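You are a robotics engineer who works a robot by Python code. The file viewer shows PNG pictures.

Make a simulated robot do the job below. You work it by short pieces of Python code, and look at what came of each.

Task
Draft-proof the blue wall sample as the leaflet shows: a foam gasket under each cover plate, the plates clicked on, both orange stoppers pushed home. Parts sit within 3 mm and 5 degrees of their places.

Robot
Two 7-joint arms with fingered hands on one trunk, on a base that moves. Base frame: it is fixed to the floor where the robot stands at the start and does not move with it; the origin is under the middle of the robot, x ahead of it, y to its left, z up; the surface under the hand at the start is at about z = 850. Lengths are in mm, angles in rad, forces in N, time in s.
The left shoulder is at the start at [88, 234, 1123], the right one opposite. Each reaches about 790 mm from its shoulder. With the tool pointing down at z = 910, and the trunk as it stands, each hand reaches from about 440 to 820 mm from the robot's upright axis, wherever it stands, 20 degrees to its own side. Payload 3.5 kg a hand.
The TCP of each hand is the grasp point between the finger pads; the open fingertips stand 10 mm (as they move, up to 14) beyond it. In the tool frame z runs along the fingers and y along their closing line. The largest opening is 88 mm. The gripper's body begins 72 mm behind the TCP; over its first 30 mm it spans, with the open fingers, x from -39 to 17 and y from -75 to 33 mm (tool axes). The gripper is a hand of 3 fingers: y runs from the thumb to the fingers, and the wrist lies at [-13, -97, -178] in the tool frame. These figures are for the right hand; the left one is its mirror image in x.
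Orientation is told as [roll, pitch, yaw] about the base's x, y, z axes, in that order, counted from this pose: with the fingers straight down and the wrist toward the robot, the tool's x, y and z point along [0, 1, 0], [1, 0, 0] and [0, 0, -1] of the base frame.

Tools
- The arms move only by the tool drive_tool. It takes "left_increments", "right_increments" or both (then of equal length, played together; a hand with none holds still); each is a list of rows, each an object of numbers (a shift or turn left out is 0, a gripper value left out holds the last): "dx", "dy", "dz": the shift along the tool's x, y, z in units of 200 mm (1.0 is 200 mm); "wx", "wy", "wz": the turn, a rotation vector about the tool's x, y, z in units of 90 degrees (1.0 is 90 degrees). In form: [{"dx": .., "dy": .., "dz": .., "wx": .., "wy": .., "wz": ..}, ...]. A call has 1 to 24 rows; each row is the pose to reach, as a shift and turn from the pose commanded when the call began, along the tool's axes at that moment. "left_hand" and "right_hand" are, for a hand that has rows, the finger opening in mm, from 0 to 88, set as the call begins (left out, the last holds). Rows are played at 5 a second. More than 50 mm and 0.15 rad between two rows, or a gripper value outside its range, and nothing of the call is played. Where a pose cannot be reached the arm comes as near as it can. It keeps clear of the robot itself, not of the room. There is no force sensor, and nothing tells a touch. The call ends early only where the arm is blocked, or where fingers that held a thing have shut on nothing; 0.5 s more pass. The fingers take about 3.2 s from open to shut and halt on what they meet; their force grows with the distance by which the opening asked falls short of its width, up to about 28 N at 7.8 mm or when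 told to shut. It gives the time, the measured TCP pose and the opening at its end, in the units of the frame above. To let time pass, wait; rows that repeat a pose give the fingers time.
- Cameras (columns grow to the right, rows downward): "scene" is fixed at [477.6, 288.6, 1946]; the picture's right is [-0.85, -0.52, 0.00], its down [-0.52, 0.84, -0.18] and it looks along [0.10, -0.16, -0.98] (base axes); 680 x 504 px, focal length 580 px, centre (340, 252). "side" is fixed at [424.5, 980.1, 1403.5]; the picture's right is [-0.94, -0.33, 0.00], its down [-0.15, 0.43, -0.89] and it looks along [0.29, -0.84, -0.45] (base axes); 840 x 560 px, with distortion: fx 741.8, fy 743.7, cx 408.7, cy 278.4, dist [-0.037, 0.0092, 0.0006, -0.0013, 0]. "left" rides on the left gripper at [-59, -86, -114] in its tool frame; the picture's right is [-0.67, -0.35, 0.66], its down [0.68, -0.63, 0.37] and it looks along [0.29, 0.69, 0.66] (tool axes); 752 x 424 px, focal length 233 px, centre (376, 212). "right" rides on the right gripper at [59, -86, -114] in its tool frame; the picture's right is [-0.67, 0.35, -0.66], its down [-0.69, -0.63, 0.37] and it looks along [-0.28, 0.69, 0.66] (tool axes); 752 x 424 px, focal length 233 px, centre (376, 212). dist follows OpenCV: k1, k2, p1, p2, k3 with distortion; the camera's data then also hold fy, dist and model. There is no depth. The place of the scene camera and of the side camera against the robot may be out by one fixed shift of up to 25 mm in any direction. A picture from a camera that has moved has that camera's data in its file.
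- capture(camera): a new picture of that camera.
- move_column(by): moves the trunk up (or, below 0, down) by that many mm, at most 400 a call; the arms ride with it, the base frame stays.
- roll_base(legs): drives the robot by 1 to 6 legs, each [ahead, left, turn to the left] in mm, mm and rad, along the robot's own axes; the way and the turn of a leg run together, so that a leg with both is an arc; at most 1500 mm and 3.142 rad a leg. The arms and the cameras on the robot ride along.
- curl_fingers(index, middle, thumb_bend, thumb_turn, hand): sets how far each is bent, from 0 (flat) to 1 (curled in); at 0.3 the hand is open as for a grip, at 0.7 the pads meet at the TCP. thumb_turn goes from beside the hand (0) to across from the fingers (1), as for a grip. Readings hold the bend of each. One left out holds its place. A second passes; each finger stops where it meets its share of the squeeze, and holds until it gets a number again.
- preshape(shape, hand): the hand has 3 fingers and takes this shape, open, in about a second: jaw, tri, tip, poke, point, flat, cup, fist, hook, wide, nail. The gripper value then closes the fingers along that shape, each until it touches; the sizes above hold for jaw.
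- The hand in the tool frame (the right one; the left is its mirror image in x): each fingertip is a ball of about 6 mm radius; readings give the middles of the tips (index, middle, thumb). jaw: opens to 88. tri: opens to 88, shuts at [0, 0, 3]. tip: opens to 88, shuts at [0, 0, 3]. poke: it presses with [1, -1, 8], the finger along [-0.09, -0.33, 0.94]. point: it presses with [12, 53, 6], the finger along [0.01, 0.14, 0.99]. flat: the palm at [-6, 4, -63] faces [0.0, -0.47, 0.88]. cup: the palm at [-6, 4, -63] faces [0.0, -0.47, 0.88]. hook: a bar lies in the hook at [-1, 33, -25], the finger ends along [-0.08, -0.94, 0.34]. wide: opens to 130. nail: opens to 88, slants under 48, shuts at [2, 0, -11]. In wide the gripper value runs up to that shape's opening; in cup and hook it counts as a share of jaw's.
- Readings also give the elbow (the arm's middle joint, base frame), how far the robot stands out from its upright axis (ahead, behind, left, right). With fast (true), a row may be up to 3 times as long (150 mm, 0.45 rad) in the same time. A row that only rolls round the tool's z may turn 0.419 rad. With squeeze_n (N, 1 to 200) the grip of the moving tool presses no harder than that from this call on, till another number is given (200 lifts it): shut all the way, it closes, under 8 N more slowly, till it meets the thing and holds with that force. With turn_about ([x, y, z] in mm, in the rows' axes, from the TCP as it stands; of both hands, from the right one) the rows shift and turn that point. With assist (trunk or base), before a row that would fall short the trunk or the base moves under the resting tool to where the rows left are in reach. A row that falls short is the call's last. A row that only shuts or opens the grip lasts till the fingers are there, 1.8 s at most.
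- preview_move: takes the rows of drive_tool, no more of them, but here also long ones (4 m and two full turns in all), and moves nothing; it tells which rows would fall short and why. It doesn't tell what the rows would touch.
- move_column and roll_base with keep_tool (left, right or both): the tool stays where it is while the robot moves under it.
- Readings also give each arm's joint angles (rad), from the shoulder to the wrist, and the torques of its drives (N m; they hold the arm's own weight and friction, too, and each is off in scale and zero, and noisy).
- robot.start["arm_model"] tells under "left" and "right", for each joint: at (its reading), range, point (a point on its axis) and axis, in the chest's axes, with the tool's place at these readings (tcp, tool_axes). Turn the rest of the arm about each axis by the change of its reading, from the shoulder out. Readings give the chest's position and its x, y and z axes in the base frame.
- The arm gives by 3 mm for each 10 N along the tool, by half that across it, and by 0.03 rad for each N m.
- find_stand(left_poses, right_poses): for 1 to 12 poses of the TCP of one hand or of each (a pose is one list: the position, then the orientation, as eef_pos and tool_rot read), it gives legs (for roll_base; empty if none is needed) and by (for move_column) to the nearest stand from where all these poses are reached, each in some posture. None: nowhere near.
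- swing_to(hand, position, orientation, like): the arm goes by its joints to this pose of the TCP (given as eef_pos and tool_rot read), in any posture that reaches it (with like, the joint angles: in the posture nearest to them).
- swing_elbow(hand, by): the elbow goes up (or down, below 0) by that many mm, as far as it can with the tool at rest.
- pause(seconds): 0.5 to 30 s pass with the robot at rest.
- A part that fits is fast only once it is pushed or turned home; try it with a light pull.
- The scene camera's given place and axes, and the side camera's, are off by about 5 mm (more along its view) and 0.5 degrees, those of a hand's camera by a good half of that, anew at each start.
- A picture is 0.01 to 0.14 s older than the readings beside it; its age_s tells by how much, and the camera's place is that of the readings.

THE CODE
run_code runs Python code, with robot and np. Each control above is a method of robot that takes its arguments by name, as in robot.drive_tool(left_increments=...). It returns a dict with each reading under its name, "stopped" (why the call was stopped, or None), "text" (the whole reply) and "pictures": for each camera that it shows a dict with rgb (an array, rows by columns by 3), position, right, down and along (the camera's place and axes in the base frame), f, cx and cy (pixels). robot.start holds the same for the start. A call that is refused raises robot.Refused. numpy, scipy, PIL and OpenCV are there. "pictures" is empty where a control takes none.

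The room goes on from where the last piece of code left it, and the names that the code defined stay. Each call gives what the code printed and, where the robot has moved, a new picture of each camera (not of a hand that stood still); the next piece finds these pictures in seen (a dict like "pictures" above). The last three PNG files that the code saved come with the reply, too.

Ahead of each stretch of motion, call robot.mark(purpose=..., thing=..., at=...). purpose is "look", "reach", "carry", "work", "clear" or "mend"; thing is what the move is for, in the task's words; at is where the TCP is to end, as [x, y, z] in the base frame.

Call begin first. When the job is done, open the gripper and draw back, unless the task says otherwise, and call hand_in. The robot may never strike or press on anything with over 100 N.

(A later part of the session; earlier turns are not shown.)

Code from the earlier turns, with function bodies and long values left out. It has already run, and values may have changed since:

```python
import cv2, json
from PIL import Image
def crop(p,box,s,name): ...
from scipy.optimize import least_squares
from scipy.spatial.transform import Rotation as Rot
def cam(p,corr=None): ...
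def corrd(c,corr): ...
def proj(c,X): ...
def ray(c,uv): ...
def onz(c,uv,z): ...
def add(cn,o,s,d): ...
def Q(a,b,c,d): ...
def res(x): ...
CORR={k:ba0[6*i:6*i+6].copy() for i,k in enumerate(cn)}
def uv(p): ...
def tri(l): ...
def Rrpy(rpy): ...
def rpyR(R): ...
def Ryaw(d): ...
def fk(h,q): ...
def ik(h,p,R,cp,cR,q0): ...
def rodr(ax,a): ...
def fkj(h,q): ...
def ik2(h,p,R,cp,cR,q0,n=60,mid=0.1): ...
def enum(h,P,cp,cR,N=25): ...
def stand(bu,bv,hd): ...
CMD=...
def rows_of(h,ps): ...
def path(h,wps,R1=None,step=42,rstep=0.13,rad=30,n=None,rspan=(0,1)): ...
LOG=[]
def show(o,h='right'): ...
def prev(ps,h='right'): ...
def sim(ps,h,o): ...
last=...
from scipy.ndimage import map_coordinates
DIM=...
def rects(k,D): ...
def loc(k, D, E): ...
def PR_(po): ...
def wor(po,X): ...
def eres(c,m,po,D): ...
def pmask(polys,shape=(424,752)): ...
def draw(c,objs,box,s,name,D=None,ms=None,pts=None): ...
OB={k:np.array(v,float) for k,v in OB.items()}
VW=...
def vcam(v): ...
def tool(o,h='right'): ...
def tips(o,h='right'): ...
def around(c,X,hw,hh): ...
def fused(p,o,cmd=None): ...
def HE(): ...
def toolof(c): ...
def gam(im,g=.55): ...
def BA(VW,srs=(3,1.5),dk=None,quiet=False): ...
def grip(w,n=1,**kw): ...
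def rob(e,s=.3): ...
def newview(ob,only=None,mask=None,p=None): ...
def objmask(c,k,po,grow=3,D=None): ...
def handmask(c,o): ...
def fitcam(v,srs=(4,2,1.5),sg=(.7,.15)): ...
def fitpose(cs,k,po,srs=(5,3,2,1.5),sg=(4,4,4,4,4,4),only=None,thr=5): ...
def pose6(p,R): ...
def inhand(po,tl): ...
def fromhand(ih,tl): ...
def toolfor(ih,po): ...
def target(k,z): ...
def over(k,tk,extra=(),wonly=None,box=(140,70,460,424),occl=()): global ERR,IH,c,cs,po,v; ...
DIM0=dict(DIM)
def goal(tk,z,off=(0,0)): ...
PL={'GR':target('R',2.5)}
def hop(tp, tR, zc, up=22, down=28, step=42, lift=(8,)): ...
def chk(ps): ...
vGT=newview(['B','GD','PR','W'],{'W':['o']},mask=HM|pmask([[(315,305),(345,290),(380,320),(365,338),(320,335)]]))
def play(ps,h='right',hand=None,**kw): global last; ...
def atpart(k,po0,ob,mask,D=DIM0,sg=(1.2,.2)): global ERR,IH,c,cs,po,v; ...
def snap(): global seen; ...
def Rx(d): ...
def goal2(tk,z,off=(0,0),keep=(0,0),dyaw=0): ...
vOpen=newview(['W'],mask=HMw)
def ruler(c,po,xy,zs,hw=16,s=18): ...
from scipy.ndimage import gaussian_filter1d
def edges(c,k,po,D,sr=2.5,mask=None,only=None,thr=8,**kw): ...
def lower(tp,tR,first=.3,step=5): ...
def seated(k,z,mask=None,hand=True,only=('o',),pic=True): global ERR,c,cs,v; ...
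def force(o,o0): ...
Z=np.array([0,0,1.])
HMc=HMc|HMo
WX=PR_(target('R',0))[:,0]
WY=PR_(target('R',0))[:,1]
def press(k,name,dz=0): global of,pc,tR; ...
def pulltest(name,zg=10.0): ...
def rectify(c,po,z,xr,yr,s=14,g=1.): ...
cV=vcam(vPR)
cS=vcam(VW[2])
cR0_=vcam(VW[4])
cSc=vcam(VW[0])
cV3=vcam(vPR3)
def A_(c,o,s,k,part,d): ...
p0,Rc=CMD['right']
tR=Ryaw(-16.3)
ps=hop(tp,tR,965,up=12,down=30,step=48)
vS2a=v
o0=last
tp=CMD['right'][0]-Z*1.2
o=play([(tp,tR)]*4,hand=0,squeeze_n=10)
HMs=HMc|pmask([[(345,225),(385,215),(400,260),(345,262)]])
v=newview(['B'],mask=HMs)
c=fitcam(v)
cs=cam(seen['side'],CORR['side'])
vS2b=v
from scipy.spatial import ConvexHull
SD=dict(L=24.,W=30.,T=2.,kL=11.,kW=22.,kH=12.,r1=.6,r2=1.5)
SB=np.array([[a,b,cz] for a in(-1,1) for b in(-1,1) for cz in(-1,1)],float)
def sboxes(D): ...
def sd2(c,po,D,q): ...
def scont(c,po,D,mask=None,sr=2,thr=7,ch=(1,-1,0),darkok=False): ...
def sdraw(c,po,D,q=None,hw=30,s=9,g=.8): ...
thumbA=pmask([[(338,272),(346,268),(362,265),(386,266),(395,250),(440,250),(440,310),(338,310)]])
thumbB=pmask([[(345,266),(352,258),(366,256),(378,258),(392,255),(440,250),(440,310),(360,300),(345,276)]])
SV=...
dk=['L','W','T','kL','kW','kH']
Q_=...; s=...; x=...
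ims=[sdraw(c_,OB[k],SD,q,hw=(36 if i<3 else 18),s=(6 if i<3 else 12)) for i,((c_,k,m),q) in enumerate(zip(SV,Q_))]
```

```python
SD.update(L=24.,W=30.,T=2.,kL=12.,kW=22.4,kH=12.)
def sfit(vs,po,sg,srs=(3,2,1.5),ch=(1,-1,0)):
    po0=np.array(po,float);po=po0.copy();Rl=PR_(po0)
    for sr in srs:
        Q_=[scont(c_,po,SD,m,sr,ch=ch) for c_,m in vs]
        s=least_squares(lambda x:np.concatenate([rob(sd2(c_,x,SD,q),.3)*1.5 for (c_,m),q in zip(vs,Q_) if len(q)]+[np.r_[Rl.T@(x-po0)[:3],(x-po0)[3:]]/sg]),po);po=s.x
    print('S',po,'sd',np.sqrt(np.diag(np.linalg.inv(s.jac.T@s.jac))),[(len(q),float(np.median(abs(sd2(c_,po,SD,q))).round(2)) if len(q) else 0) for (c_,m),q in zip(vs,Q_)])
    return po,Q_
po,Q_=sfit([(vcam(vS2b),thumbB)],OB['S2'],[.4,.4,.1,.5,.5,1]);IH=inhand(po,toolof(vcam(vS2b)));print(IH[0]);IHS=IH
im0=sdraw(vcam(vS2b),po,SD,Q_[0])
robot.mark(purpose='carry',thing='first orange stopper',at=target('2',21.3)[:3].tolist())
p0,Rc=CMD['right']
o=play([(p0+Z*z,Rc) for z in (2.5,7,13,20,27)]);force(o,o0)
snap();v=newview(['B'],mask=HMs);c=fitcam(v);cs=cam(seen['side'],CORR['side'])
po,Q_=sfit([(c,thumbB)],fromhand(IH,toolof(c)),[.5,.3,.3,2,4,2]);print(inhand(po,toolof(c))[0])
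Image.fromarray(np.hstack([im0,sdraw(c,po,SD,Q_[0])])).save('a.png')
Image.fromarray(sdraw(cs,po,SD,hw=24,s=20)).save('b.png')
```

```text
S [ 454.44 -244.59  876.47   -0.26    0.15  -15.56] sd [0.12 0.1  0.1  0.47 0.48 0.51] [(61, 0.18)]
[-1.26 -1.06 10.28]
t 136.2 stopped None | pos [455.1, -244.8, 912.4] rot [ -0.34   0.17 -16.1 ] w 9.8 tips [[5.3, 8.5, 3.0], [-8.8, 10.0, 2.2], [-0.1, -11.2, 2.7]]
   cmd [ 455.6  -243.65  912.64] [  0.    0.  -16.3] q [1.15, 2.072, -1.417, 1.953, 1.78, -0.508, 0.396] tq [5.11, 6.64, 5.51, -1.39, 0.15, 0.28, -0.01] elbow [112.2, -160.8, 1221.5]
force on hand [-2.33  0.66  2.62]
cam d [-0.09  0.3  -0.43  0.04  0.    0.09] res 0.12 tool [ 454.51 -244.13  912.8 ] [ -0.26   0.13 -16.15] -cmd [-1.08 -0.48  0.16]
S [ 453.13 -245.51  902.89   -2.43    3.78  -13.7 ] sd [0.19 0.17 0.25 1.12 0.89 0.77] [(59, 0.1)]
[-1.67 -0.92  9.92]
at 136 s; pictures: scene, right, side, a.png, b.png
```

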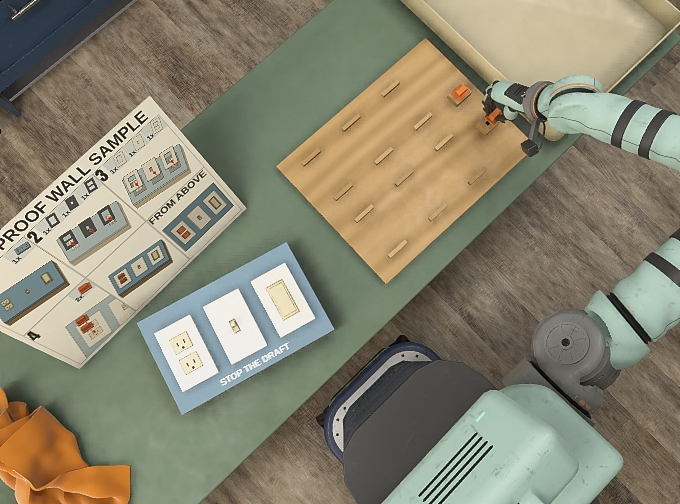

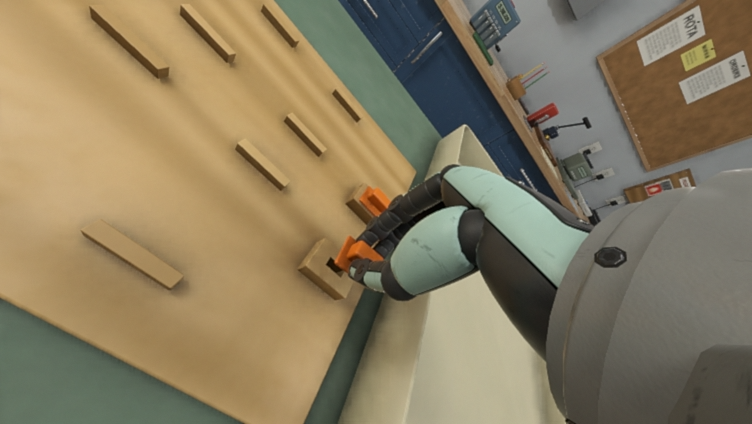

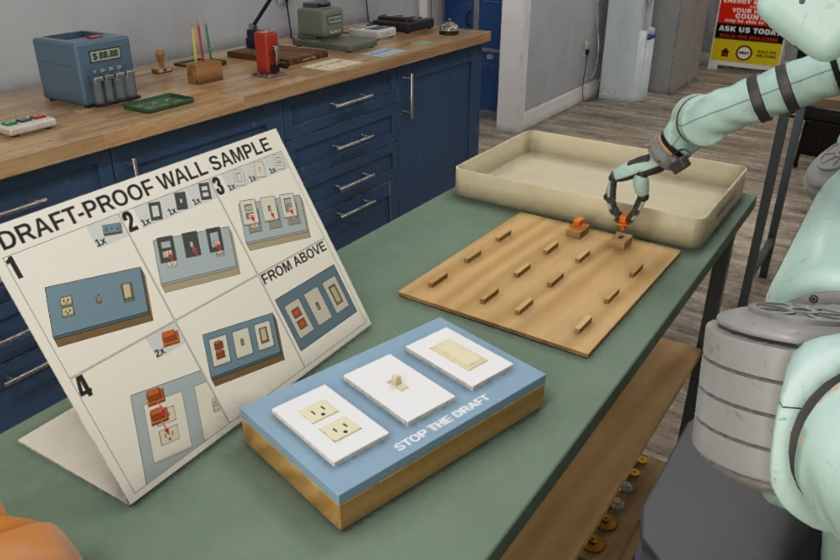

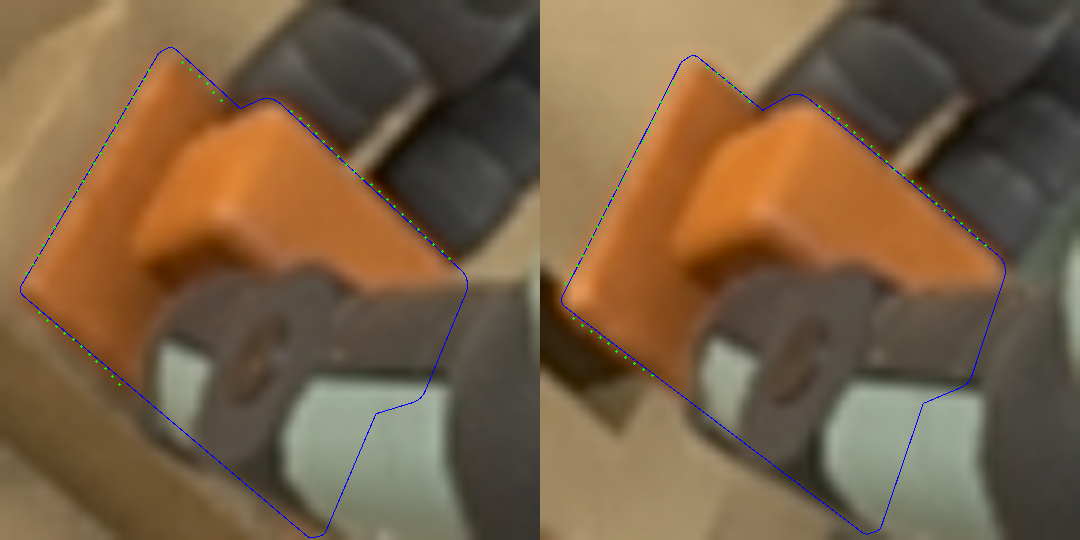

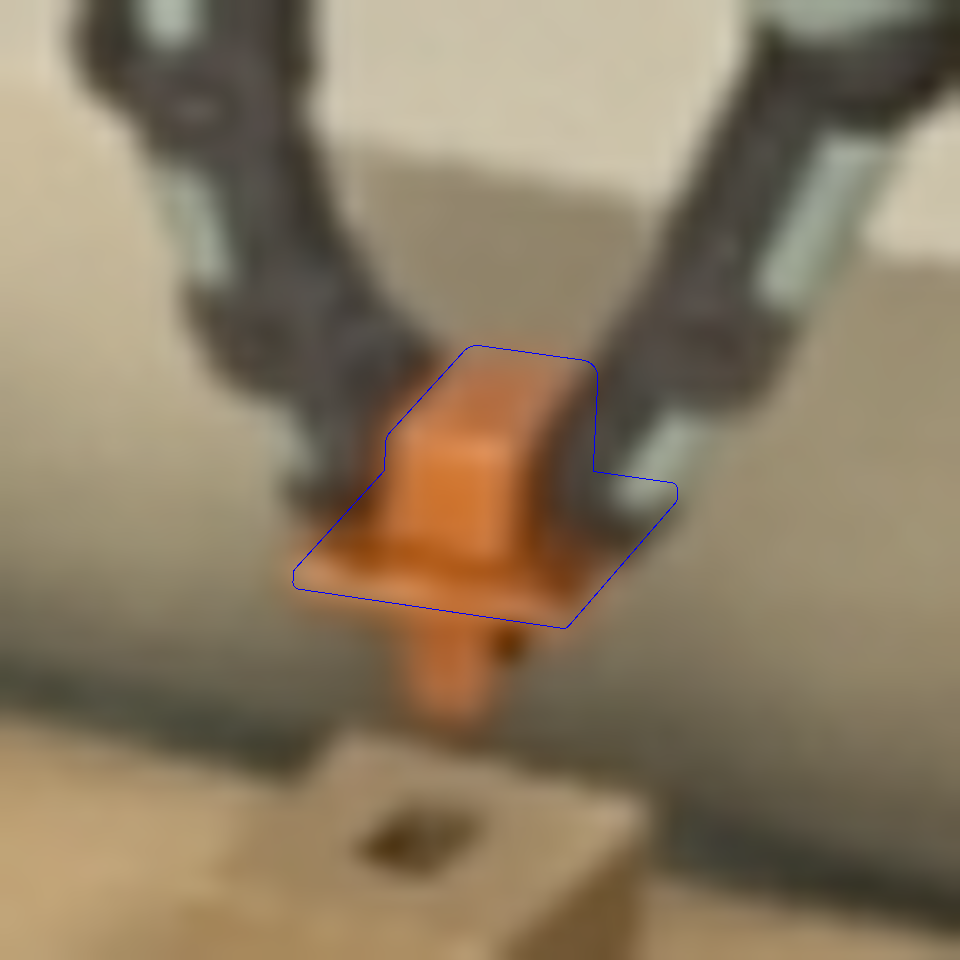

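```python
vS2c=v;seenS2c=dict(seen);poS2b=fromhand(IHS,toolof(vcam(vS2b)))
def avgpic(k,n=6):
    ps=[robot.capture(camera=k)['pictures'][k] for i in range(n)];p=dict(ps[0]);print(k,np.std(ps[0]['rgb'].astype(float)-ps[1]['rgb']));p['rgb']=np.mean([q['rgb'] for q in ps],0).round().astype(np.uint8);return p
A={k:avgpic(k) for k in ['right','side','scene']}
def sdf(P,D):
    def rb(P,cen,h,r):
        q=abs(P-cen)-(np.array(h)-r);return np.linalg.norm(np.maximum(q,0),axis=-1)+np.minimum(q.max(-1),0)-r
    return np.minimum(rb(P,[0,0,-D['T']/2],[D['L']/2,D['W']/2,D['T']/2],D['r1']),rb(P,[0,0,D['kH']/2-1],[D['kL']/2,D['kW']/2,D['kH']/2+1],D['r2']))
def surf(c,po,px):
    d=np.array([ray(c,p) for p in px])@PR_(po);o_=PR_(po).T@(c['t']-po[:3]);t=np.full(len(px),np.linalg.norm(o_)-35.)
    best=np.full(len(px),1e9);tb=t.copy()
    for i in range(120):
        s=sdf(o_+d*t[:,None],SD);u=s<best;best[u]=s[u];tb[u]=t[u];t=t+np.minimum(s,3)
    return o_+d*tb[:,None],best
def track(c0,po0,c1,po1,mask,sg=(1,1,.3,6,6,6),rim=1.2):
    u=proj(c0,po0[:3]).astype(int);px=np.array([(x+.5,y+.5) for x in range(u[0]-32,u[0]+32) for y in range(u[1]-32,u[1]+32)])
    Xl,b=surf(c0,po0,px);ok=(b<rim)&~cv2.dilate(mask.astype(np.uint8),np.ones((3,3),np.uint8))[px[:,1].astype(int),px[:,0].astype(int)].astype(bool);px,Xl,b=px[ok],Xl[ok],b[ok]
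    ins=sd2(c0,po0,SD,px)<-1.8
    def feats(im):
        im=im.astype(np.float32);a=np.log(im@np.float32([.4,.5,.1])+12);o_=(im[...,0]-im[...,1]*1.25)/(im[...,0]+25)
        g=lambda x,s:cv2.GaussianBlur(x,(0,0),s)
        return g(a,.6)-g(a,1.8),g(o_,.6)-g(o_,2.5)
    F0,F1=feats(c0['rgb']),feats(c1['rgb']);sm=lambda F,p:map_coordinates(F[200:330,300:430],[p[:,1]-200.5,p[:,0]-300.5],order=3)
    t0=[sm(F0[0],px[ins]),sm(F0[1],px[~ins])];Rl=PR_(po1)
    def f(x):
        p=proj(c1,wor(x[:6],Xl));return np.r_[rob(sm(F1[0],p[ins])*x[6]-t0[0],.02),rob(sm(F1[1],p[~ins])*x[7]-t0[1],.015),np.r_[Rl.T@(x[:3]-po1[:3]),(x[:6]-po1)[3:]]/sg,(x[6:]-1)/.1]
    s=least_squares(f,np.r_[po1,1,1],diff_step=None,x_scale=[1,1,1,4,4,4,1,1]);print('track',s.x,'sd',np.sqrt(np.diag(np.linalg.inv(s.jac.T@s.jac)))[:6],round(s.cost,1));return s.x[:6]
cA=dict(c);cA['rgb']=A['right']['rgb']
pt=track(vcam(vS2b),poS2b,cA,po,thumbB);pt2=track(vcam(vS2b),poS2b,cA,fromhand(IHS,toolof(c)),thumbB)
csA=cam(A['side'],CORR['side']);ccA=cam(A['scene'],CORR['scene'])
def prongs(im,c,po,hw,s,PLn=13):
    b=around(c,wor(po,[0,0,3]),hw,hw)
    for y in(-6.35,6.35):
        P=(proj(c,wor(po,[[3.2,y,-2],[3.2,y,-2-PLn],[-3.2,y,-2-PLn],[-3.2,y,-2]]))-b[:2])*s;cv2.polylines(im,[P.astype(np.int32)],False,(0,255,255),1)
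    return im
Image.fromarray(np.hstack([prongs(sdraw(csA,pt,SD,hw=15,s=20),csA,pt,15,20),prongs(sdraw(ccA,pt,SD,hw=15,s=20),ccA,pt,15,20)])).save('b.png')
Image.fromarray(prongs(sdraw(cA,pt,SD,hw=30,s=14),cA,pt,30,14)).save('a.png')
```

```text
right 3.548955776190181
side 1.0815343514100455
scene 1.0812196774589566
track [ 453.09 -245.65  902.83   -2.37    3.47  -13.83    0.95    0.91] sd [0.17 0.17 0.27 0.1  0.14 0.23] 38.3
track [ 453.71 -245.79  902.49   -1.07    0.48  -13.09    0.95    0.93] sd [0.17 0.16 0.27 0.1  0.23 0.23] 41.7
at 136 s; pictures: b.png, a.png
```

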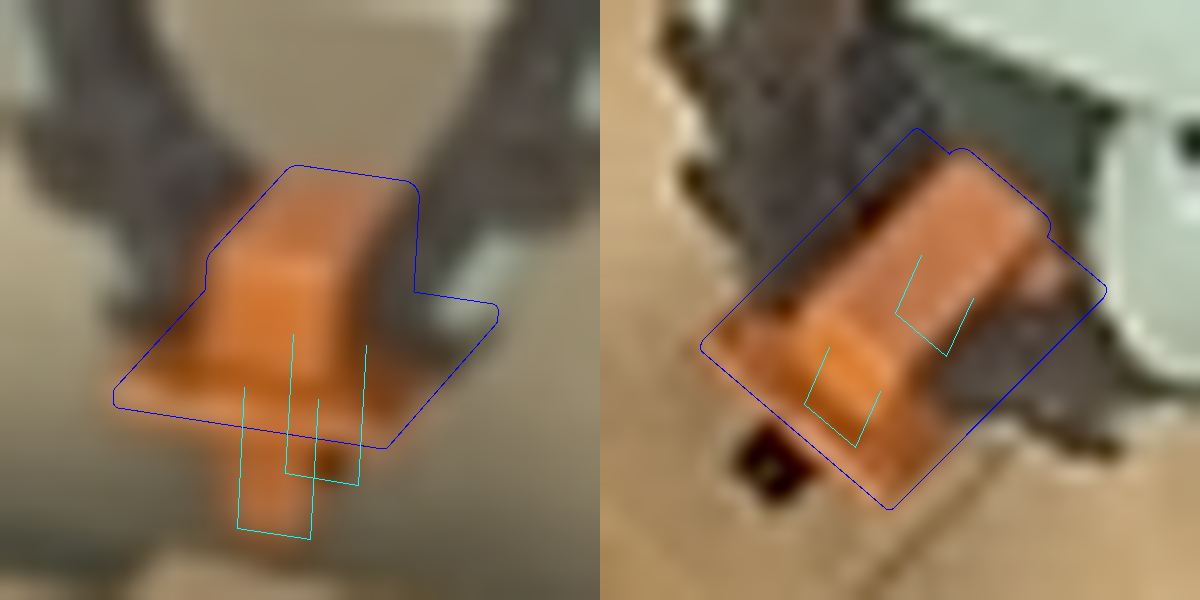

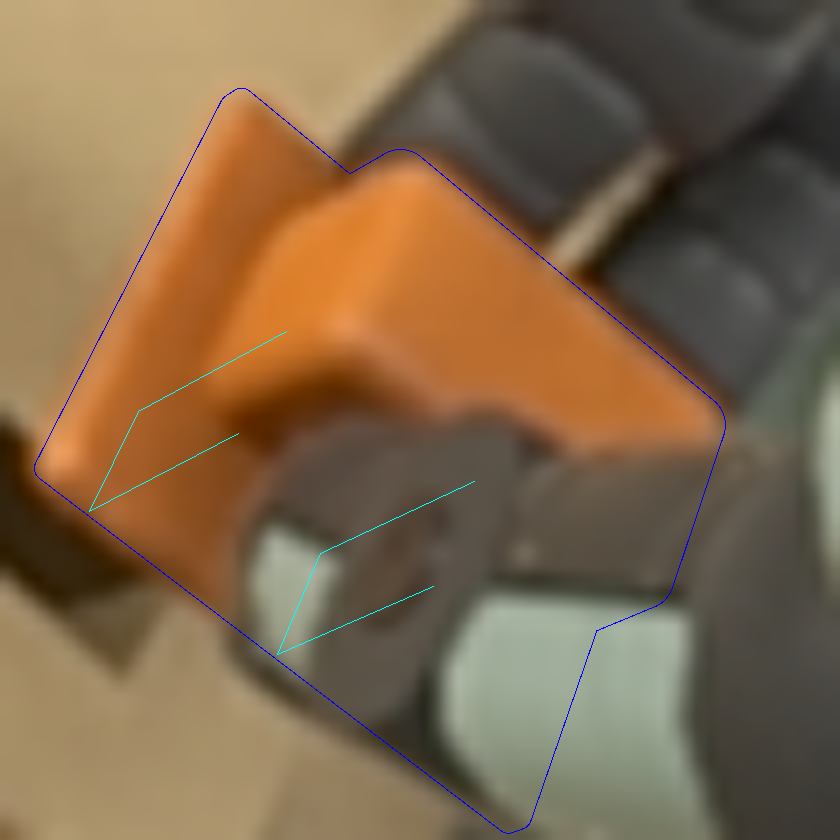

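```python
def track(c0,po0,c1,po1,mask,sg=(1,1,.3,6,6,6),rim=1.2,lum=1.):
    u=proj(c0,po0[:3]).astype(int);px=np.array([(x+.5,y+.5) for x in range(u[0]-32,u[0]+32) for y in range(u[1]-32,u[1]+32)])
    Xl,b=surf(c0,po0,px);ok=(b<rim)&~cv2.dilate(mask.astype(np.uint8),np.ones((3,3),np.uint8))[px[:,1].astype(int),px[:,0].astype(int)].astype(bool);px,Xl,b=px[ok],Xl[ok],b[ok]
    ins=sd2(c0,po0,SD,px)<-2.5;rimm=sd2(c0,po0,SD,px)>-1.8
    def feats(im):
        im=im.astype(float);a=np.log(im@[.4,.5,.1]+12);o_=(im[...,0]-im[...,1]*1.25)/80
        g=lambda x,s:cv2.GaussianBlur(x,(0,0),s)
        return g(a,.5)-g(a,1.4),g(o_,.6)-g(o_,2.2)
    F0,F1=feats(c0['rgb']),feats(c1['rgb']);sm=lambda F,p:map_coordinates(F[200:330,300:430],[p[:,1]-200.5,p[:,0]-300.5],order=3)
    t0=[sm(F0[0],px[ins]),sm(F0[1],px[rimm])];Rl=PR_(po1)
    def f(x):
        p=proj(c1,wor(x[:6],Xl));return np.r_[lum*rob(sm(F1[0],p[ins])*x[6]-t0[0],.02),rob(sm(F1[1],p[rimm])*x[7]-t0[1],.03),np.r_[Rl.T@(x[:3]-po1[:3]),(x[:6]-po1)[3:]]/sg,(x[6:]-1)/.1]
    s=least_squares(f,np.r_[po1,1,1],x_scale=[1,1,1,4,4,4,1,1]);print('track',s.x,'sd',np.sqrt(np.diag(np.linalg.inv(s.jac.T@s.jac)))[:6],round(s.cost,1));return s.x[:6]
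g=fromhand(IHS,toolof(c));print(g)
pt=track(vcam(vS2b),poS2b,cA,po,thumbB);pt2=track(vcam(vS2b),poS2b,cA,g,thumbB)
def darkmask(c):
    im=c['rgb'].astype(float);m=((im.sum(2)<230)&(im[...,0]-im[...,1]<25))|(im[...,1]-im[...,0]>3)
    return cv2.dilate(m.astype(np.uint8),np.ones((3,3),np.uint8))>0
p3,Q_=sfit([(cA,thumbB),(csA,darkmask(csA)),(ccA,None)],pt2,[1,1,.5,5,5,5],srs=(1.5,1.2))
for p in (pt,pt2,p3,po): print(inhand(np.r_[wor(p,[0,0,-15]),0,0,0],toolof(c))[0])
Image.fromarray(np.hstack([prongs(sdraw(csA,p3,SD,Q_[1],hw=15,s=20),csA,p3,15,20),prongs(sdraw(ccA,p3,SD,Q_[2],hw=15,s=20),ccA,p3,15,20)])).save('b.png')
```

```text
[ 453.11 -245.08  902.54   -0.31    0.18  -15.56]
track [ 453.27 -245.55  902.85   -1.41    2.24  -13.36    0.95    0.87] sd [0.21 0.19 0.28 0.68 0.6  0.46] 18.8
track [ 453.44 -245.7   902.57   -1.29    2.18  -13.29    0.96    0.87] sd [0.21 0.19 0.28 0.69 0.6  0.45] 19.0
S [ 453.46 -245.94  902.47   -5.09    2.75  -13.95] sd [0.23 0.2  0.33 1.17 0.86 0.76] [(59, 0.1), (10, 0.22), (17, 0.4)]
[-1.99 -1.31 24.95]
[-2.06 -1.09 25.23]
[-3.28 -1.11 25.28]
[-2.28 -1.85 24.88]
at 136 s; pictures: b.png
```

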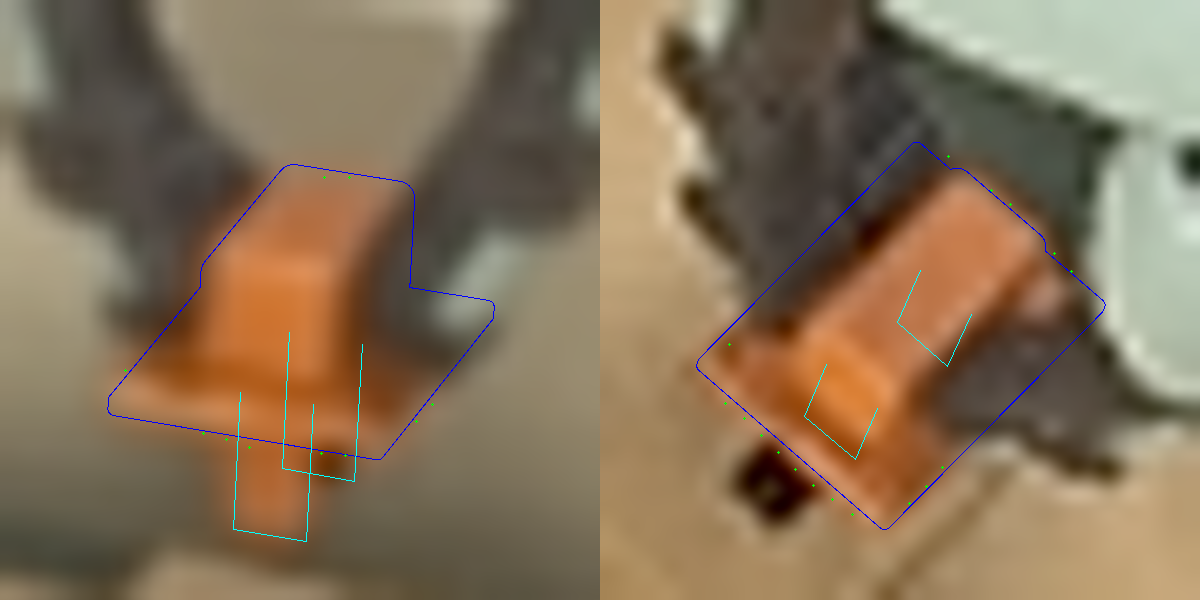

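```python
pt=(pt+pt2)/2;IH=inhand(pt,toolof(c));REF=(cA,pt)
ERR=(np.array([.3,0,-1.5]),np.eye(3))
tp,tR=goal2('2',30);print(tp,np.degrees(rpyR(tR)))
ps=hop(tp,tR,978,up=15,down=15,step=46);chk(ps)
robot.mark(purpose='carry',thing='first orange stopper',at=target('2',21.3)[:3].tolist())
o=play(ps)
for D in (DIM,DIM0):D['oH']=8.6
def look():
    global seen
    seen={}
    for k in ['right','side','scene']:
        ps=[robot.capture(camera=k)['pictures'][k] for i in range(3 if k=='right' else 1)];p=dict(ps[-1]);p['rgb']=np.mean([q['rgb'] for q in ps],0).round().astype(np.uint8);seen[k]=p
look()
v=newview(['W'],{'W':['o']},mask=HMs);c=fitcam(v);cs=cam(seen['side'],CORR['side'])
po=track(*REF,c,fromhand(IH,toolof(c)),thumbB,sg=(.5,.5,.2,3,3,3));print(inhand(po,toolof(c))[0],IH[0])
draw(c,[('W',OB['W'])],(290,180,430,320),7,'a.png');draw(cs,[('W',OB['W'])],around(cs,target('2',18)[:3],45,40),11,'b.png')
```

```text
[685.36 429.31 939.39] [  1.2   -2.02 -32.52]
23 right hand would fall short: row 21, 22, 23 (row 21: the arm would meet the robot's body; short by 15.0 mm and 0.017 rad; no clear posture reaches the last pose from here; it does with the base 71.0 mm ahead and 71.0 to the left; it does with the tool turned by [0.14, 0.227, 0.0] rad about the base axes; with assist the robot looks for a place from which the rows are in reach)
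Traceback (most recent call last):
  File "code77", line 5, in <module>
    ps=hop(tp,tR,978,up=15,down=15,step=46);chk(ps)
                                            ~~~^^^^
  File "code27", line 23, in chk
    t=robot.preview_move(right_increments=rows_of('right',ps))['text'];print(len(ps),t.split('\n')[0]);assert 'every row' in t,t
                                                                                                              ^^^^^^^^^^^^^^^^
AssertionError: right hand would fall short: row 21, 22, 23 (row 21: the arm would meet the robot's body; short by 15.0 mm and 0.017 rad; no clear posture reaches the last pose from here; it does with the base 71.0 mm ahead and 71.0 to the left; it does with the tool turned by [0.14, 0.227, 0.0] rad about the base axes; with assist the robot looks for a place from which the rows are in reach)
right fingertips at the last pose, as now bent (base frame): [[696.0, 429.0, 935.0], [690.0, 416.0, 935.0], [677.0, 435.0, 935.0]]
at 136 s; pictures: scene, side
```

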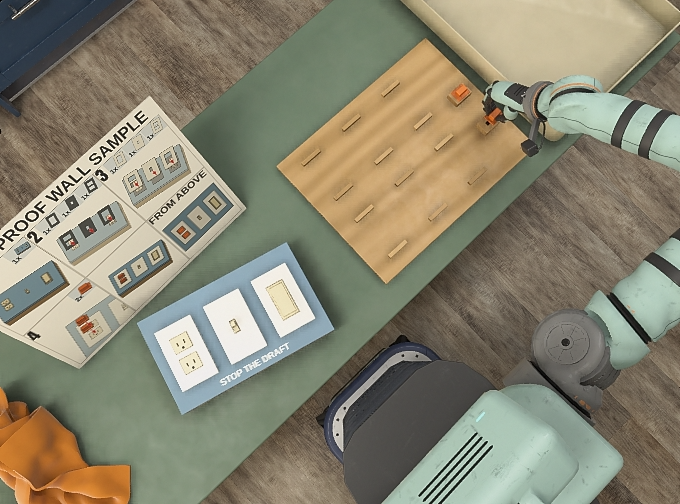

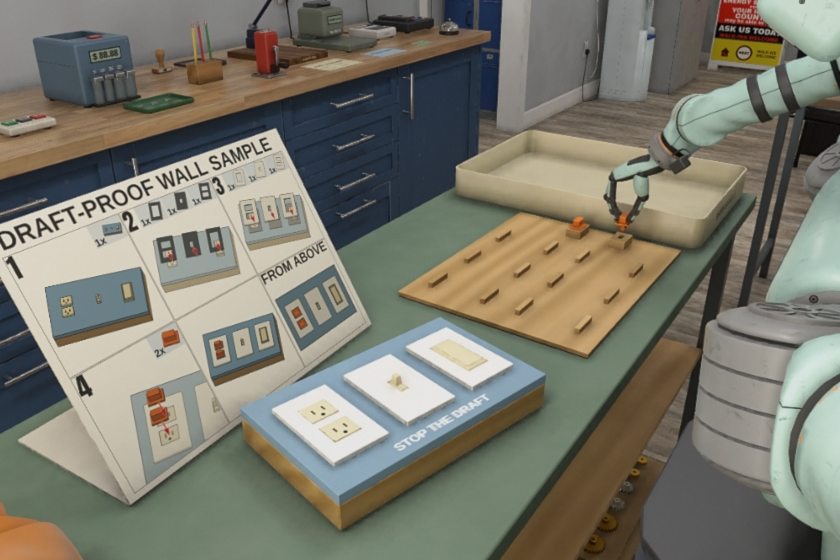

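```python
pl=robot.capture(camera='left')['pictures']['left'];cl=cam(pl)
print('left hand',uv(np.array(last['left_eef_pos'])),'table leg',uv(onz(cl,(490,265),0)),'other leg',uv(onz(cl,(305,367),0)))
Image.fromarray(pl['rgb']).save('a.png')
cp=np.array(last['chest position']);cR=np.array(last['chest axes']).T
Ly=np.array([np.sin(.265),np.cos(.265),0])
for sh in (0,70,100):
    for p,R in [(tp,tR),(goal2('1',12)),(OB['S1'][:3]+Z*11,Ryaw(-16.3))]:
        print(sh,*ik2('right',p,R,cp+Ly*sh,cR,[1.7,.1,-1.2,1.2,1.5,-1.7,2] if p[1]>0 else last['right_joint angles'],mid=.02))
```

```text
left hand [ 241.71 1027.95  801.6 ] table leg [ 383.85 1226.07    0.  ] other leg [-314.85 2126.09    0.  ]
0 [ 2.   -0.07 -1.46  1.09  1.76 -1.94  2.53] 2.4325065010975337e-13 [ 480.47  208.36 1155.41]
0 [ 1.88 -0.09 -1.38  0.96  1.58 -1.91  2.39] 1.4836567898030567e-13 [ 483.5   202.24 1124.03]
0 [ 1.1   1.78 -1.29  1.65  1.79 -0.61  0.41] 1.2710574864626038e-13 [ 177.19 -185.31 1173.15]
70 [ 2.03  0.19 -1.56  1.46  1.8  -1.89  2.65] 3.06111178766429e-13 [ 508.34  205.3  1187.25]
70 [ 1.87  0.19 -1.47  1.36  1.65 -1.92  2.53] 3.7111831424001014e-13 [ 514.34  190.28 1144.3 ]
70 [ 1.03  1.74 -1.27  1.38  2.19 -0.64 -0.06] 2.2914314707516465e-13 [ 199.75 -119.62 1163.6 ]
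100 [ 2.03  0.28 -1.58  1.59  1.79 -1.87  2.68] 1.2789769243681803e-13 [ 515.24  205.77 1195.74]
100 [ 1.87  0.29 -1.49  1.49  1.66 -1.92  2.56] 3.4693117685644956e-13 [ 521.09  188.83 1150.7 ]
100 [ 0.97  1.71 -1.2   1.23  2.33 -0.71 -0.22] 2.428351918216984e-13 [ 212.87  -92.32 1152.96]
at 136 s; pictures: a.png
```

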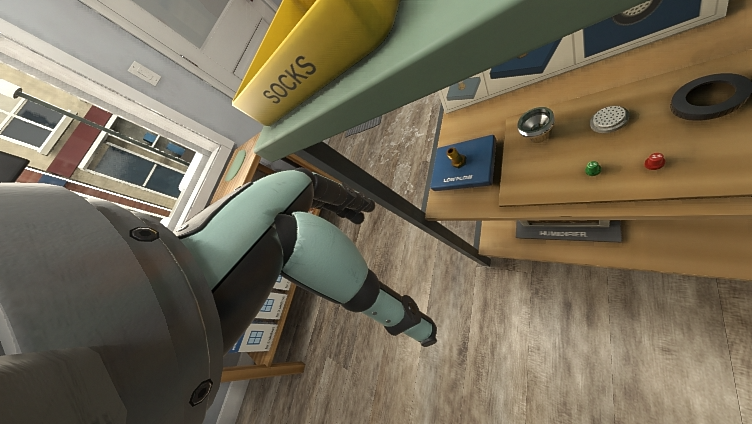

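```python
robot.mark(purpose='carry',thing='first orange stopper',at=target('2',21.3)[:3].tolist())
b0=np.array(last['robot x, y, heading'])
o=robot.roll_base(legs=[[0,75,0]]);last=o;LOG.append(o);b1=np.array(o['robot x, y, heading']);print(o['stopped'],b0,b1,o['right_eef_pos'],o['right_gripper_width'])
est=CMD['right'][0]+np.r_[(b1-b0)[:2],0];print(est)
CMD['right']=(.6*est+.4*tool(o)[0],Rot.from_euler('z',b1[2]-b0[2]).as_matrix()@CMD['right'][1])
ps=hop(tp,tR,975,up=8,down=15,step=46);chk(ps)
chk(ps+[(tp-Z*32,tR)])
o=play(ps)
for D in (DIM,DIM0):D['oH']=8.6
def look():
    global seen
    seen={}
    for k in ['right','side','scene']:
        ps=[robot.capture(camera=k)['pictures'][k] for i in range(3 if k=='right' else 1)];p=dict(ps[-1]);p['rgb']=np.mean([q['rgb'] for q in ps],0).round().astype(np.uint8);seen[k]=p
look()
v=newview(['W'],{'W':['o']},mask=HMs);c=fitcam(v,sg=(1.5,.2));cs=cam(seen['side'],CORR['side'])
po=track(*REF,c,fromhand(IH,toolof(c)),thumbB,sg=(.5,.5,.2,3,3,3));print(inhand(po,toolof(c))[0],IH[0])
draw(c,[('W',OB['W'])],(290,180,430,320),7,'a.png');draw(cs,[('W',OB['W'])],around(cs,target('2',18)[:3],45,40),11,'b.png')
```

```text
None [173.5  360.1   -0.27] [190.7  432.2   -0.27] [474.4, -171.0, 913.7] 8.9
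[ 472.8  -171.55  912.64]
21 every row is in reach
22 every row is in reach
t 143.0 stopped None | pos [685.8, 431.0, 934.9] rot [  1.03  -2.06 -32.2 ] w 8.8 tips [[5.3, 8.5, 3.0], [-8.8, 10.0, 2.2], [-0.1, -11.2, 2.7]]
   cmd [685.36 429.31 939.39] [  1.2   -2.02 -32.52] q [1.888, 0.192, -1.414, 1.506, 1.754, -2.094, 2.714] tq [13.52, 4.6, 6.09, -0.13, -0.19, -0.36, 0.07] elbow [516.1, 192.8, 1153.1]
cam d [ 0.03  0.46 -0.03 -0.15  0.06  0.05] res 0.14 tool [685.43 430.33 936.49] [  1.17  -2.1  -32.15] -cmd [ 0.07  1.02 -2.9 ]
track [684.31 429.03 926.32  -0.82   0.49 -29.25   1.07   0.8 ] sd [0.12 0.17 0.18 0.66 0.51 0.42] 26.8
[-1.9  -0.63 10.13] [-1.71 -0.68 10.1 ]
at 143 s; pictures: scene, right, left, side, a.png, b.png
```

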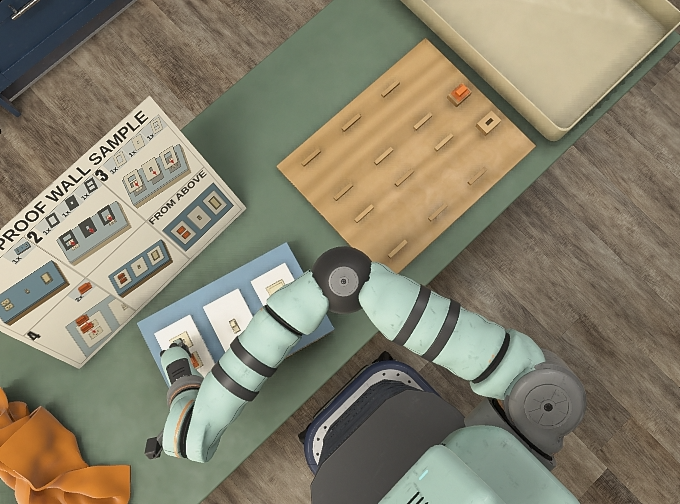

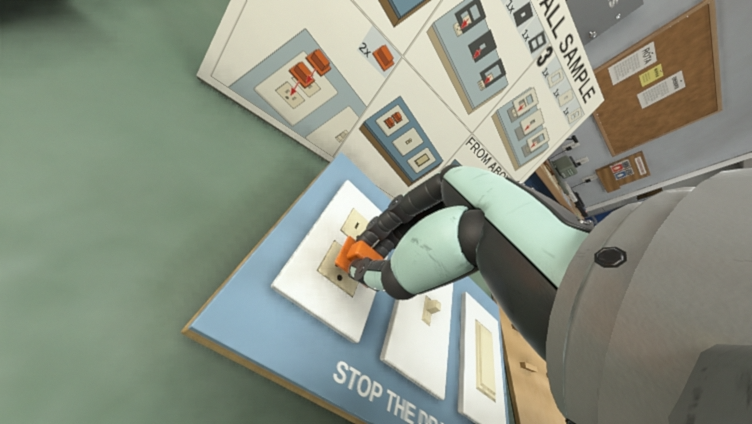

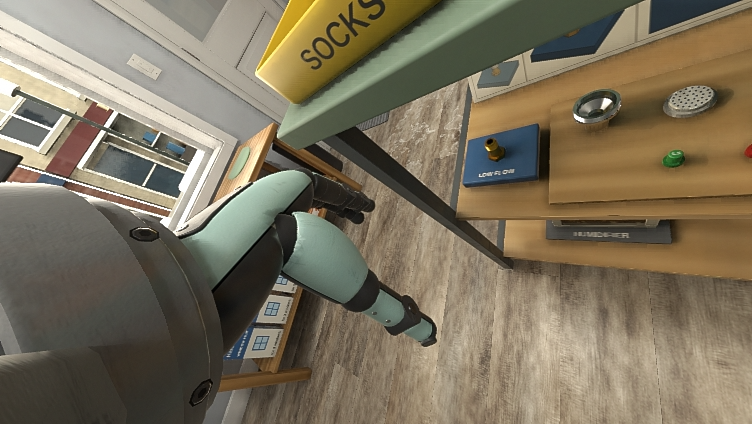

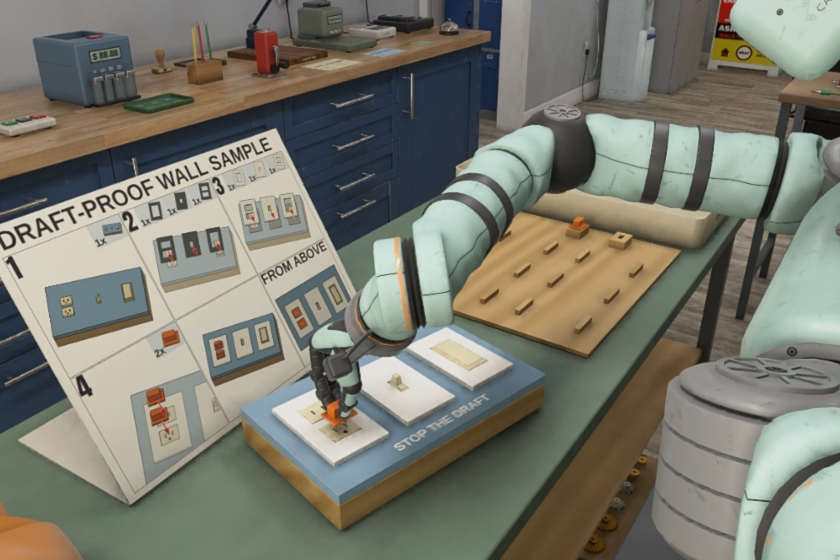

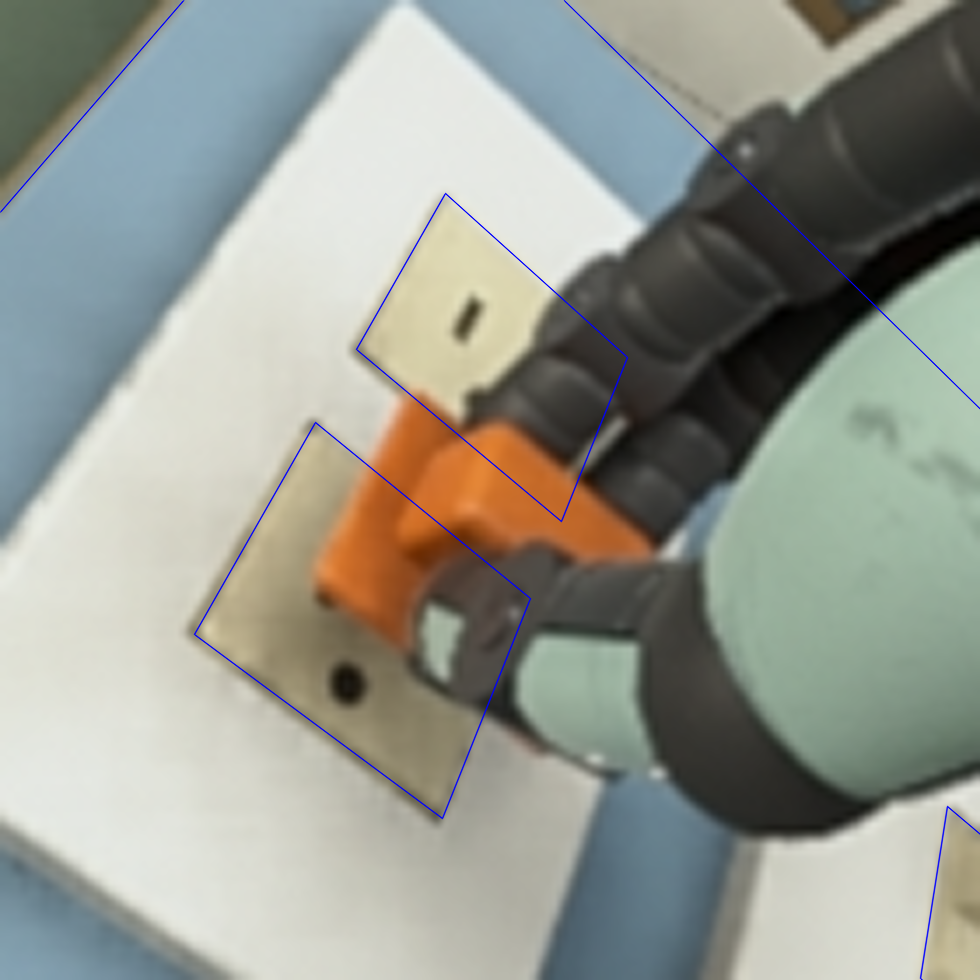

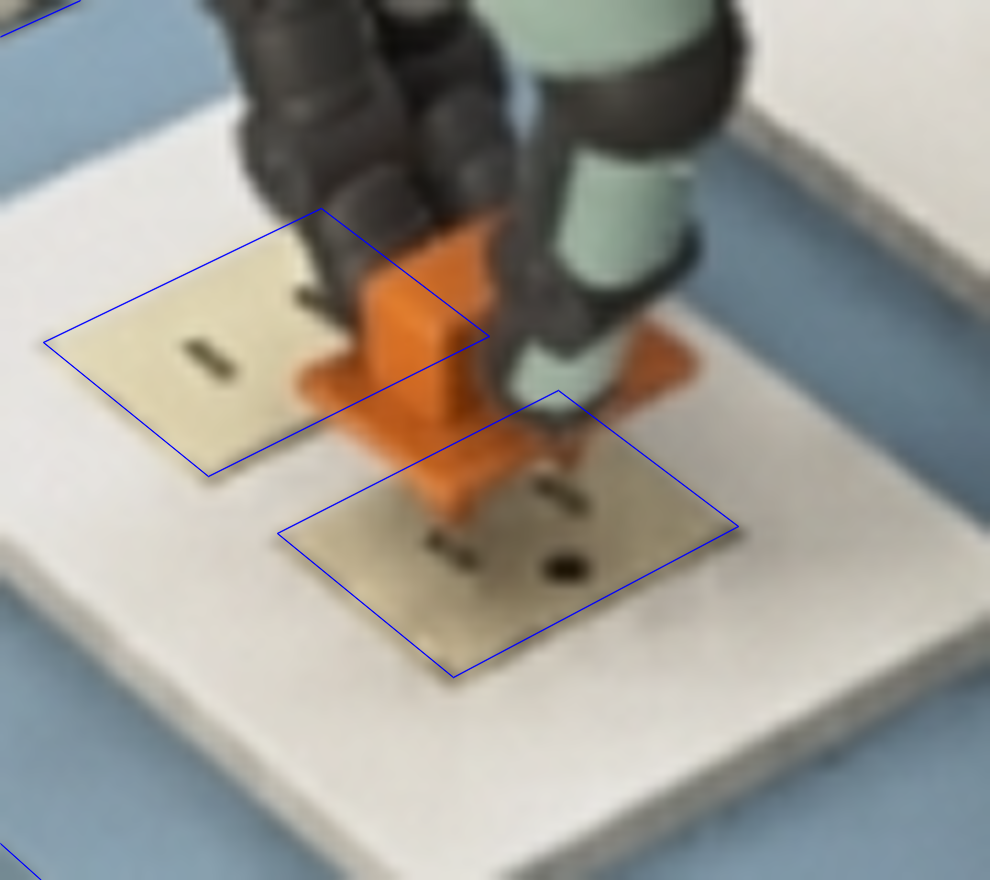

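```python
def blob(c,X_,r=4.5):
    u=proj(c,X_);im=c['rgb'].astype(float).mean(2)
    for it in range(3):
        yy,xx=np.mgrid[int(u[1])-9:int(u[1])+10,int(u[0])-9:int(u[0])+10];d=np.hypot(xx+.5-u[0],yy+.5-u[1]);I=im[yy,xx];ring=(d>r)&(d<r+1.5)
        Am=np.stack([np.ones_like(d),xx-u[0],yy-u[1]],-1);bg=Am@np.linalg.lstsq(Am[ring],I[ring],rcond=None)[0]
        w=np.clip(1-I/bg-.15,0,1)*(d<=r);u=np.array([((xx+.5)*w).sum(),((yy+.5)*w).sum()])/w.sum()
    return u
MK={}
for nm,X_ in {'2L':(-19.5,101.35,9),'2R':(-19.5,88.65,9),'2G':(-28.2,95,9),'1L':(19.5,101.35,9),'1R':(19.5,88.65,9),'1G':(10.8,95,9)}.items():
    Xw=wor(OB['W'],X_);l=[(cS,3.6),(vcam(VW[1]),2.6)]+([(vcam(vOpen),7)] if nm[0]=='2' else [(vcam(VW[5]),6)])
    MK[nm]=tri([(c_,blob(c_,Xw,r)) for c_,r in l]);print(nm,PR_(OB['W']).T@(MK[nm]-OB['W'][:3])-X_)
for k in 'TRD':OB['P'+k]=PL['P'+k].copy()
def wallcam(marks,mask):
    v=newview(['W'],{'W':['o']},mask=mask);c=fitcam(v,sg=(1.5,.2));c0=cam(v['p'],CORR['right'])
    ms=[(MK[k],blob(c,MK[k],r)) for k,r in marks];print('mark res before',[proj(c,X_)-u for X_,u in ms])
    v['d']=least_squares(lambda d:np.concatenate([rob(eres(corrd(c0,d),m,OB['W'],DIM)) for m in v['m']]+[(proj(corrd(c0,d),X_)-u)/.15 for X_,u in ms]+[d/np.repeat([1,.15],3)]),v['d']).x
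    c=vcam(v);print('mark res',[proj(c,X_)-u for X_,u in ms],'tool',toolof(c)[0],'-cmd',toolof(c)[0]-CMD['right'][0]);return v,c
def srel(po,tk):
    T=target(tk,9);print('flange',PR_(T).T@(po[:3]-T[:3]),'tip',PR_(T).T@(wor(po,[0,0,-15])-T[:3]),'rot',po[3:]-T[3:])
v,c=wallcam([('1L',5),('2G',4.3)],HMs)
po=track(*REF,c,fromhand(IH,toolof(c)),thumbB,sg=(.5,.5,.2,3,3,3));srel(po,'2');srel(fromhand(IH,toolof(c)),'2')
cc=cam(seen['scene'],CORR['scene'])
p3,Q_=sfit([(c,thumbB),(cs,darkmask(cs))],po,[1,1,.3,2,2,2],srs=(1.5,1.2));srel(p3,'2')
Image.fromarray(np.hstack([prongs(sdraw(cs,po,SD,Q_[1],hw=26,s=14),cs,po,26,14),prongs(sdraw(cc,po,SD,hw=13,s=28),cc,po,13,28)])).save('b.png')
```

```text
2L [ 0.15 -0.12  0.19]
2R [ 0.11 -0.15  0.16]
2G [-0.24 -0.21  0.23]
1L [ 0.05 -0.03  0.26]
1R [0.24 0.07 0.34]
1G [-0.09 -0.2   0.3 ]
cam d [ 0.05  0.46 -0.06 -0.15  0.06  0.05] res 0.13 tool [685.42 430.34 936.52] [  1.17  -2.1  -32.15] -cmd [ 0.06  1.03 -2.87]
mark res before [array([-0.02, -0.07]), array([0.  , 0.19])]
mark res [array([-0.03, -0.11]), array([0.01, 0.13])] tool [685.37 430.36 936.55] -cmd [ 0.01  1.05 -2.84]
track [684.24 429.05 926.37  -0.84   0.51 -29.34   1.06   0.76] sd [0.12 0.17 0.18 0.65 0.5  0.41] 28.4
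flange [-0.71  0.56 19.63] tip [-0.85  0.34  4.64] rot [-0.84  0.51  0.31]
flange [-0.75  0.76 19.66] tip [-0.73  0.76  4.66] rot [-0.03 -0.07  0.36]
S [684.12 428.99 926.3   -2.29   1.03 -29.58] sd [0.16 0.21 0.24 0.94 0.71 0.67] [(59, 0.11), (34, 0.2)]
flange [-0.8   0.44 19.56] tip [-1.06 -0.16  4.58] rot [-2.29  1.03  0.07]
at 143 s; pictures: b.png
```

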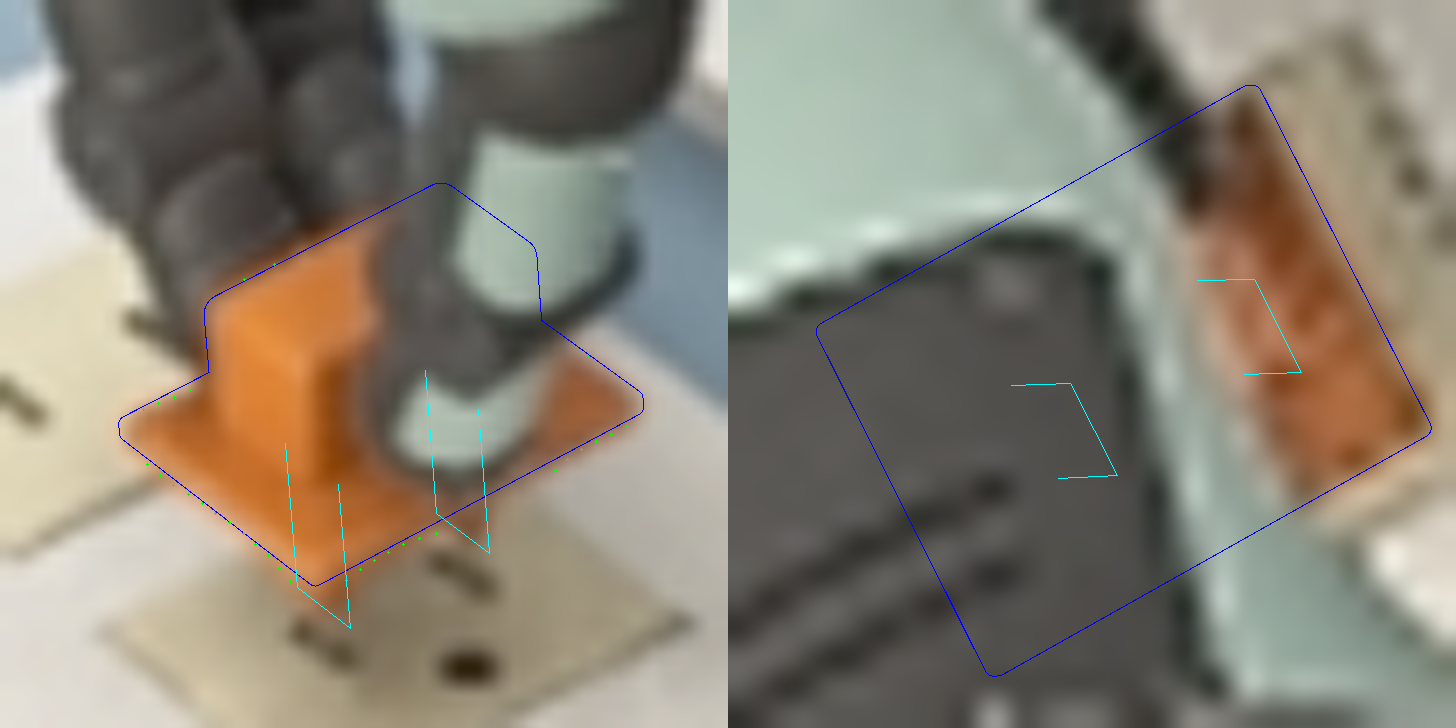

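```python
IH=inhand(po,toolof(c));REF=(c,po)
p0,Rc=CMD['right'];of=last
d=WX*1.0-WY*.45
o=play([(p0+d-Z*1.5,Rc),(p0+d-Z*3.3,Rc)]);force(o,of)
def scheck(tk,marks,sg=(.5,.5,.3,3,3,3)):
    global v,c,cs,po
    look();v,c=wallcam(marks,HMs);cs=cam(seen['side'],CORR['side'])
    po=track(*REF,c,fromhand(IH,toolof(c)),thumbB,sg=sg);srel(po,tk);print('in hand',inhand(po,toolof(c))[0],IH[0])
    b=around(cs,target(tk,16)[:3],28,28);b2=around(c,target(tk,16)[:3],42,42)
    Image.fromarray(np.hstack([cv2.resize(gam(x['rgb'][bb[1]:bb[3],bb[0]:bb[2]],.8),(672,672),interpolation=cv2.INTER_CUBIC) for x,bb in((cs,b),(c,b2))])).save('a.png')
scheck('2',[('1L',5),('2G',4.3)])
```

```text
t 143.5 stopped None | pos [685.2, 428.3, 931.9] rot [  1.03  -2.06 -32.2 ] w 8.8 tips [[5.3, 8.5, 3.0], [-8.8, 10.0, 2.2], [-0.1, -11.2, 2.7]]
   cmd [686.01 428.42 936.09] [  1.2   -2.02 -32.52] q [1.881, 0.195, -1.417, 1.51, 1.745, -2.091, 2.714] tq [13.37, 4.68, 6.13, -0.09, -0.24, -0.31, 0.04] elbow [515.7, 193.7, 1148.9]
force on hand [-0.29 -0.21  0.24]
cam d [-0.02  0.14  0.16 -0.11  0.05 -0.02] res 0.15 tool [685.49 428.41 933.43] [  1.18  -2.1  -32.2 ] -cmd [-0.52 -0.01 -2.66]
mark res before [array([-0.15, -0.2 ]), array([-0.11,  0.26])]
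mark res [array([-0.05, -0.2 ]), array([-0.01,  0.21])] tool [685.46 428.49 933.4 ] -cmd [-0.55  0.07 -2.69]
track [684.45 427.21 923.22  -0.45  -0.19 -29.19   1.01   1.07] sd [0.13 0.19 0.24 0.5  0.42 0.31] 8.4
flange [ 0.37 -0.94 16.48] tip [ 0.42 -1.06  1.48] rot [-0.45 -0.19  0.46]
in hand [-1.83 -0.55 10.14] [-1.92 -0.63 10.13]
at 144 s; pictures: scene, right, side, a.png
```

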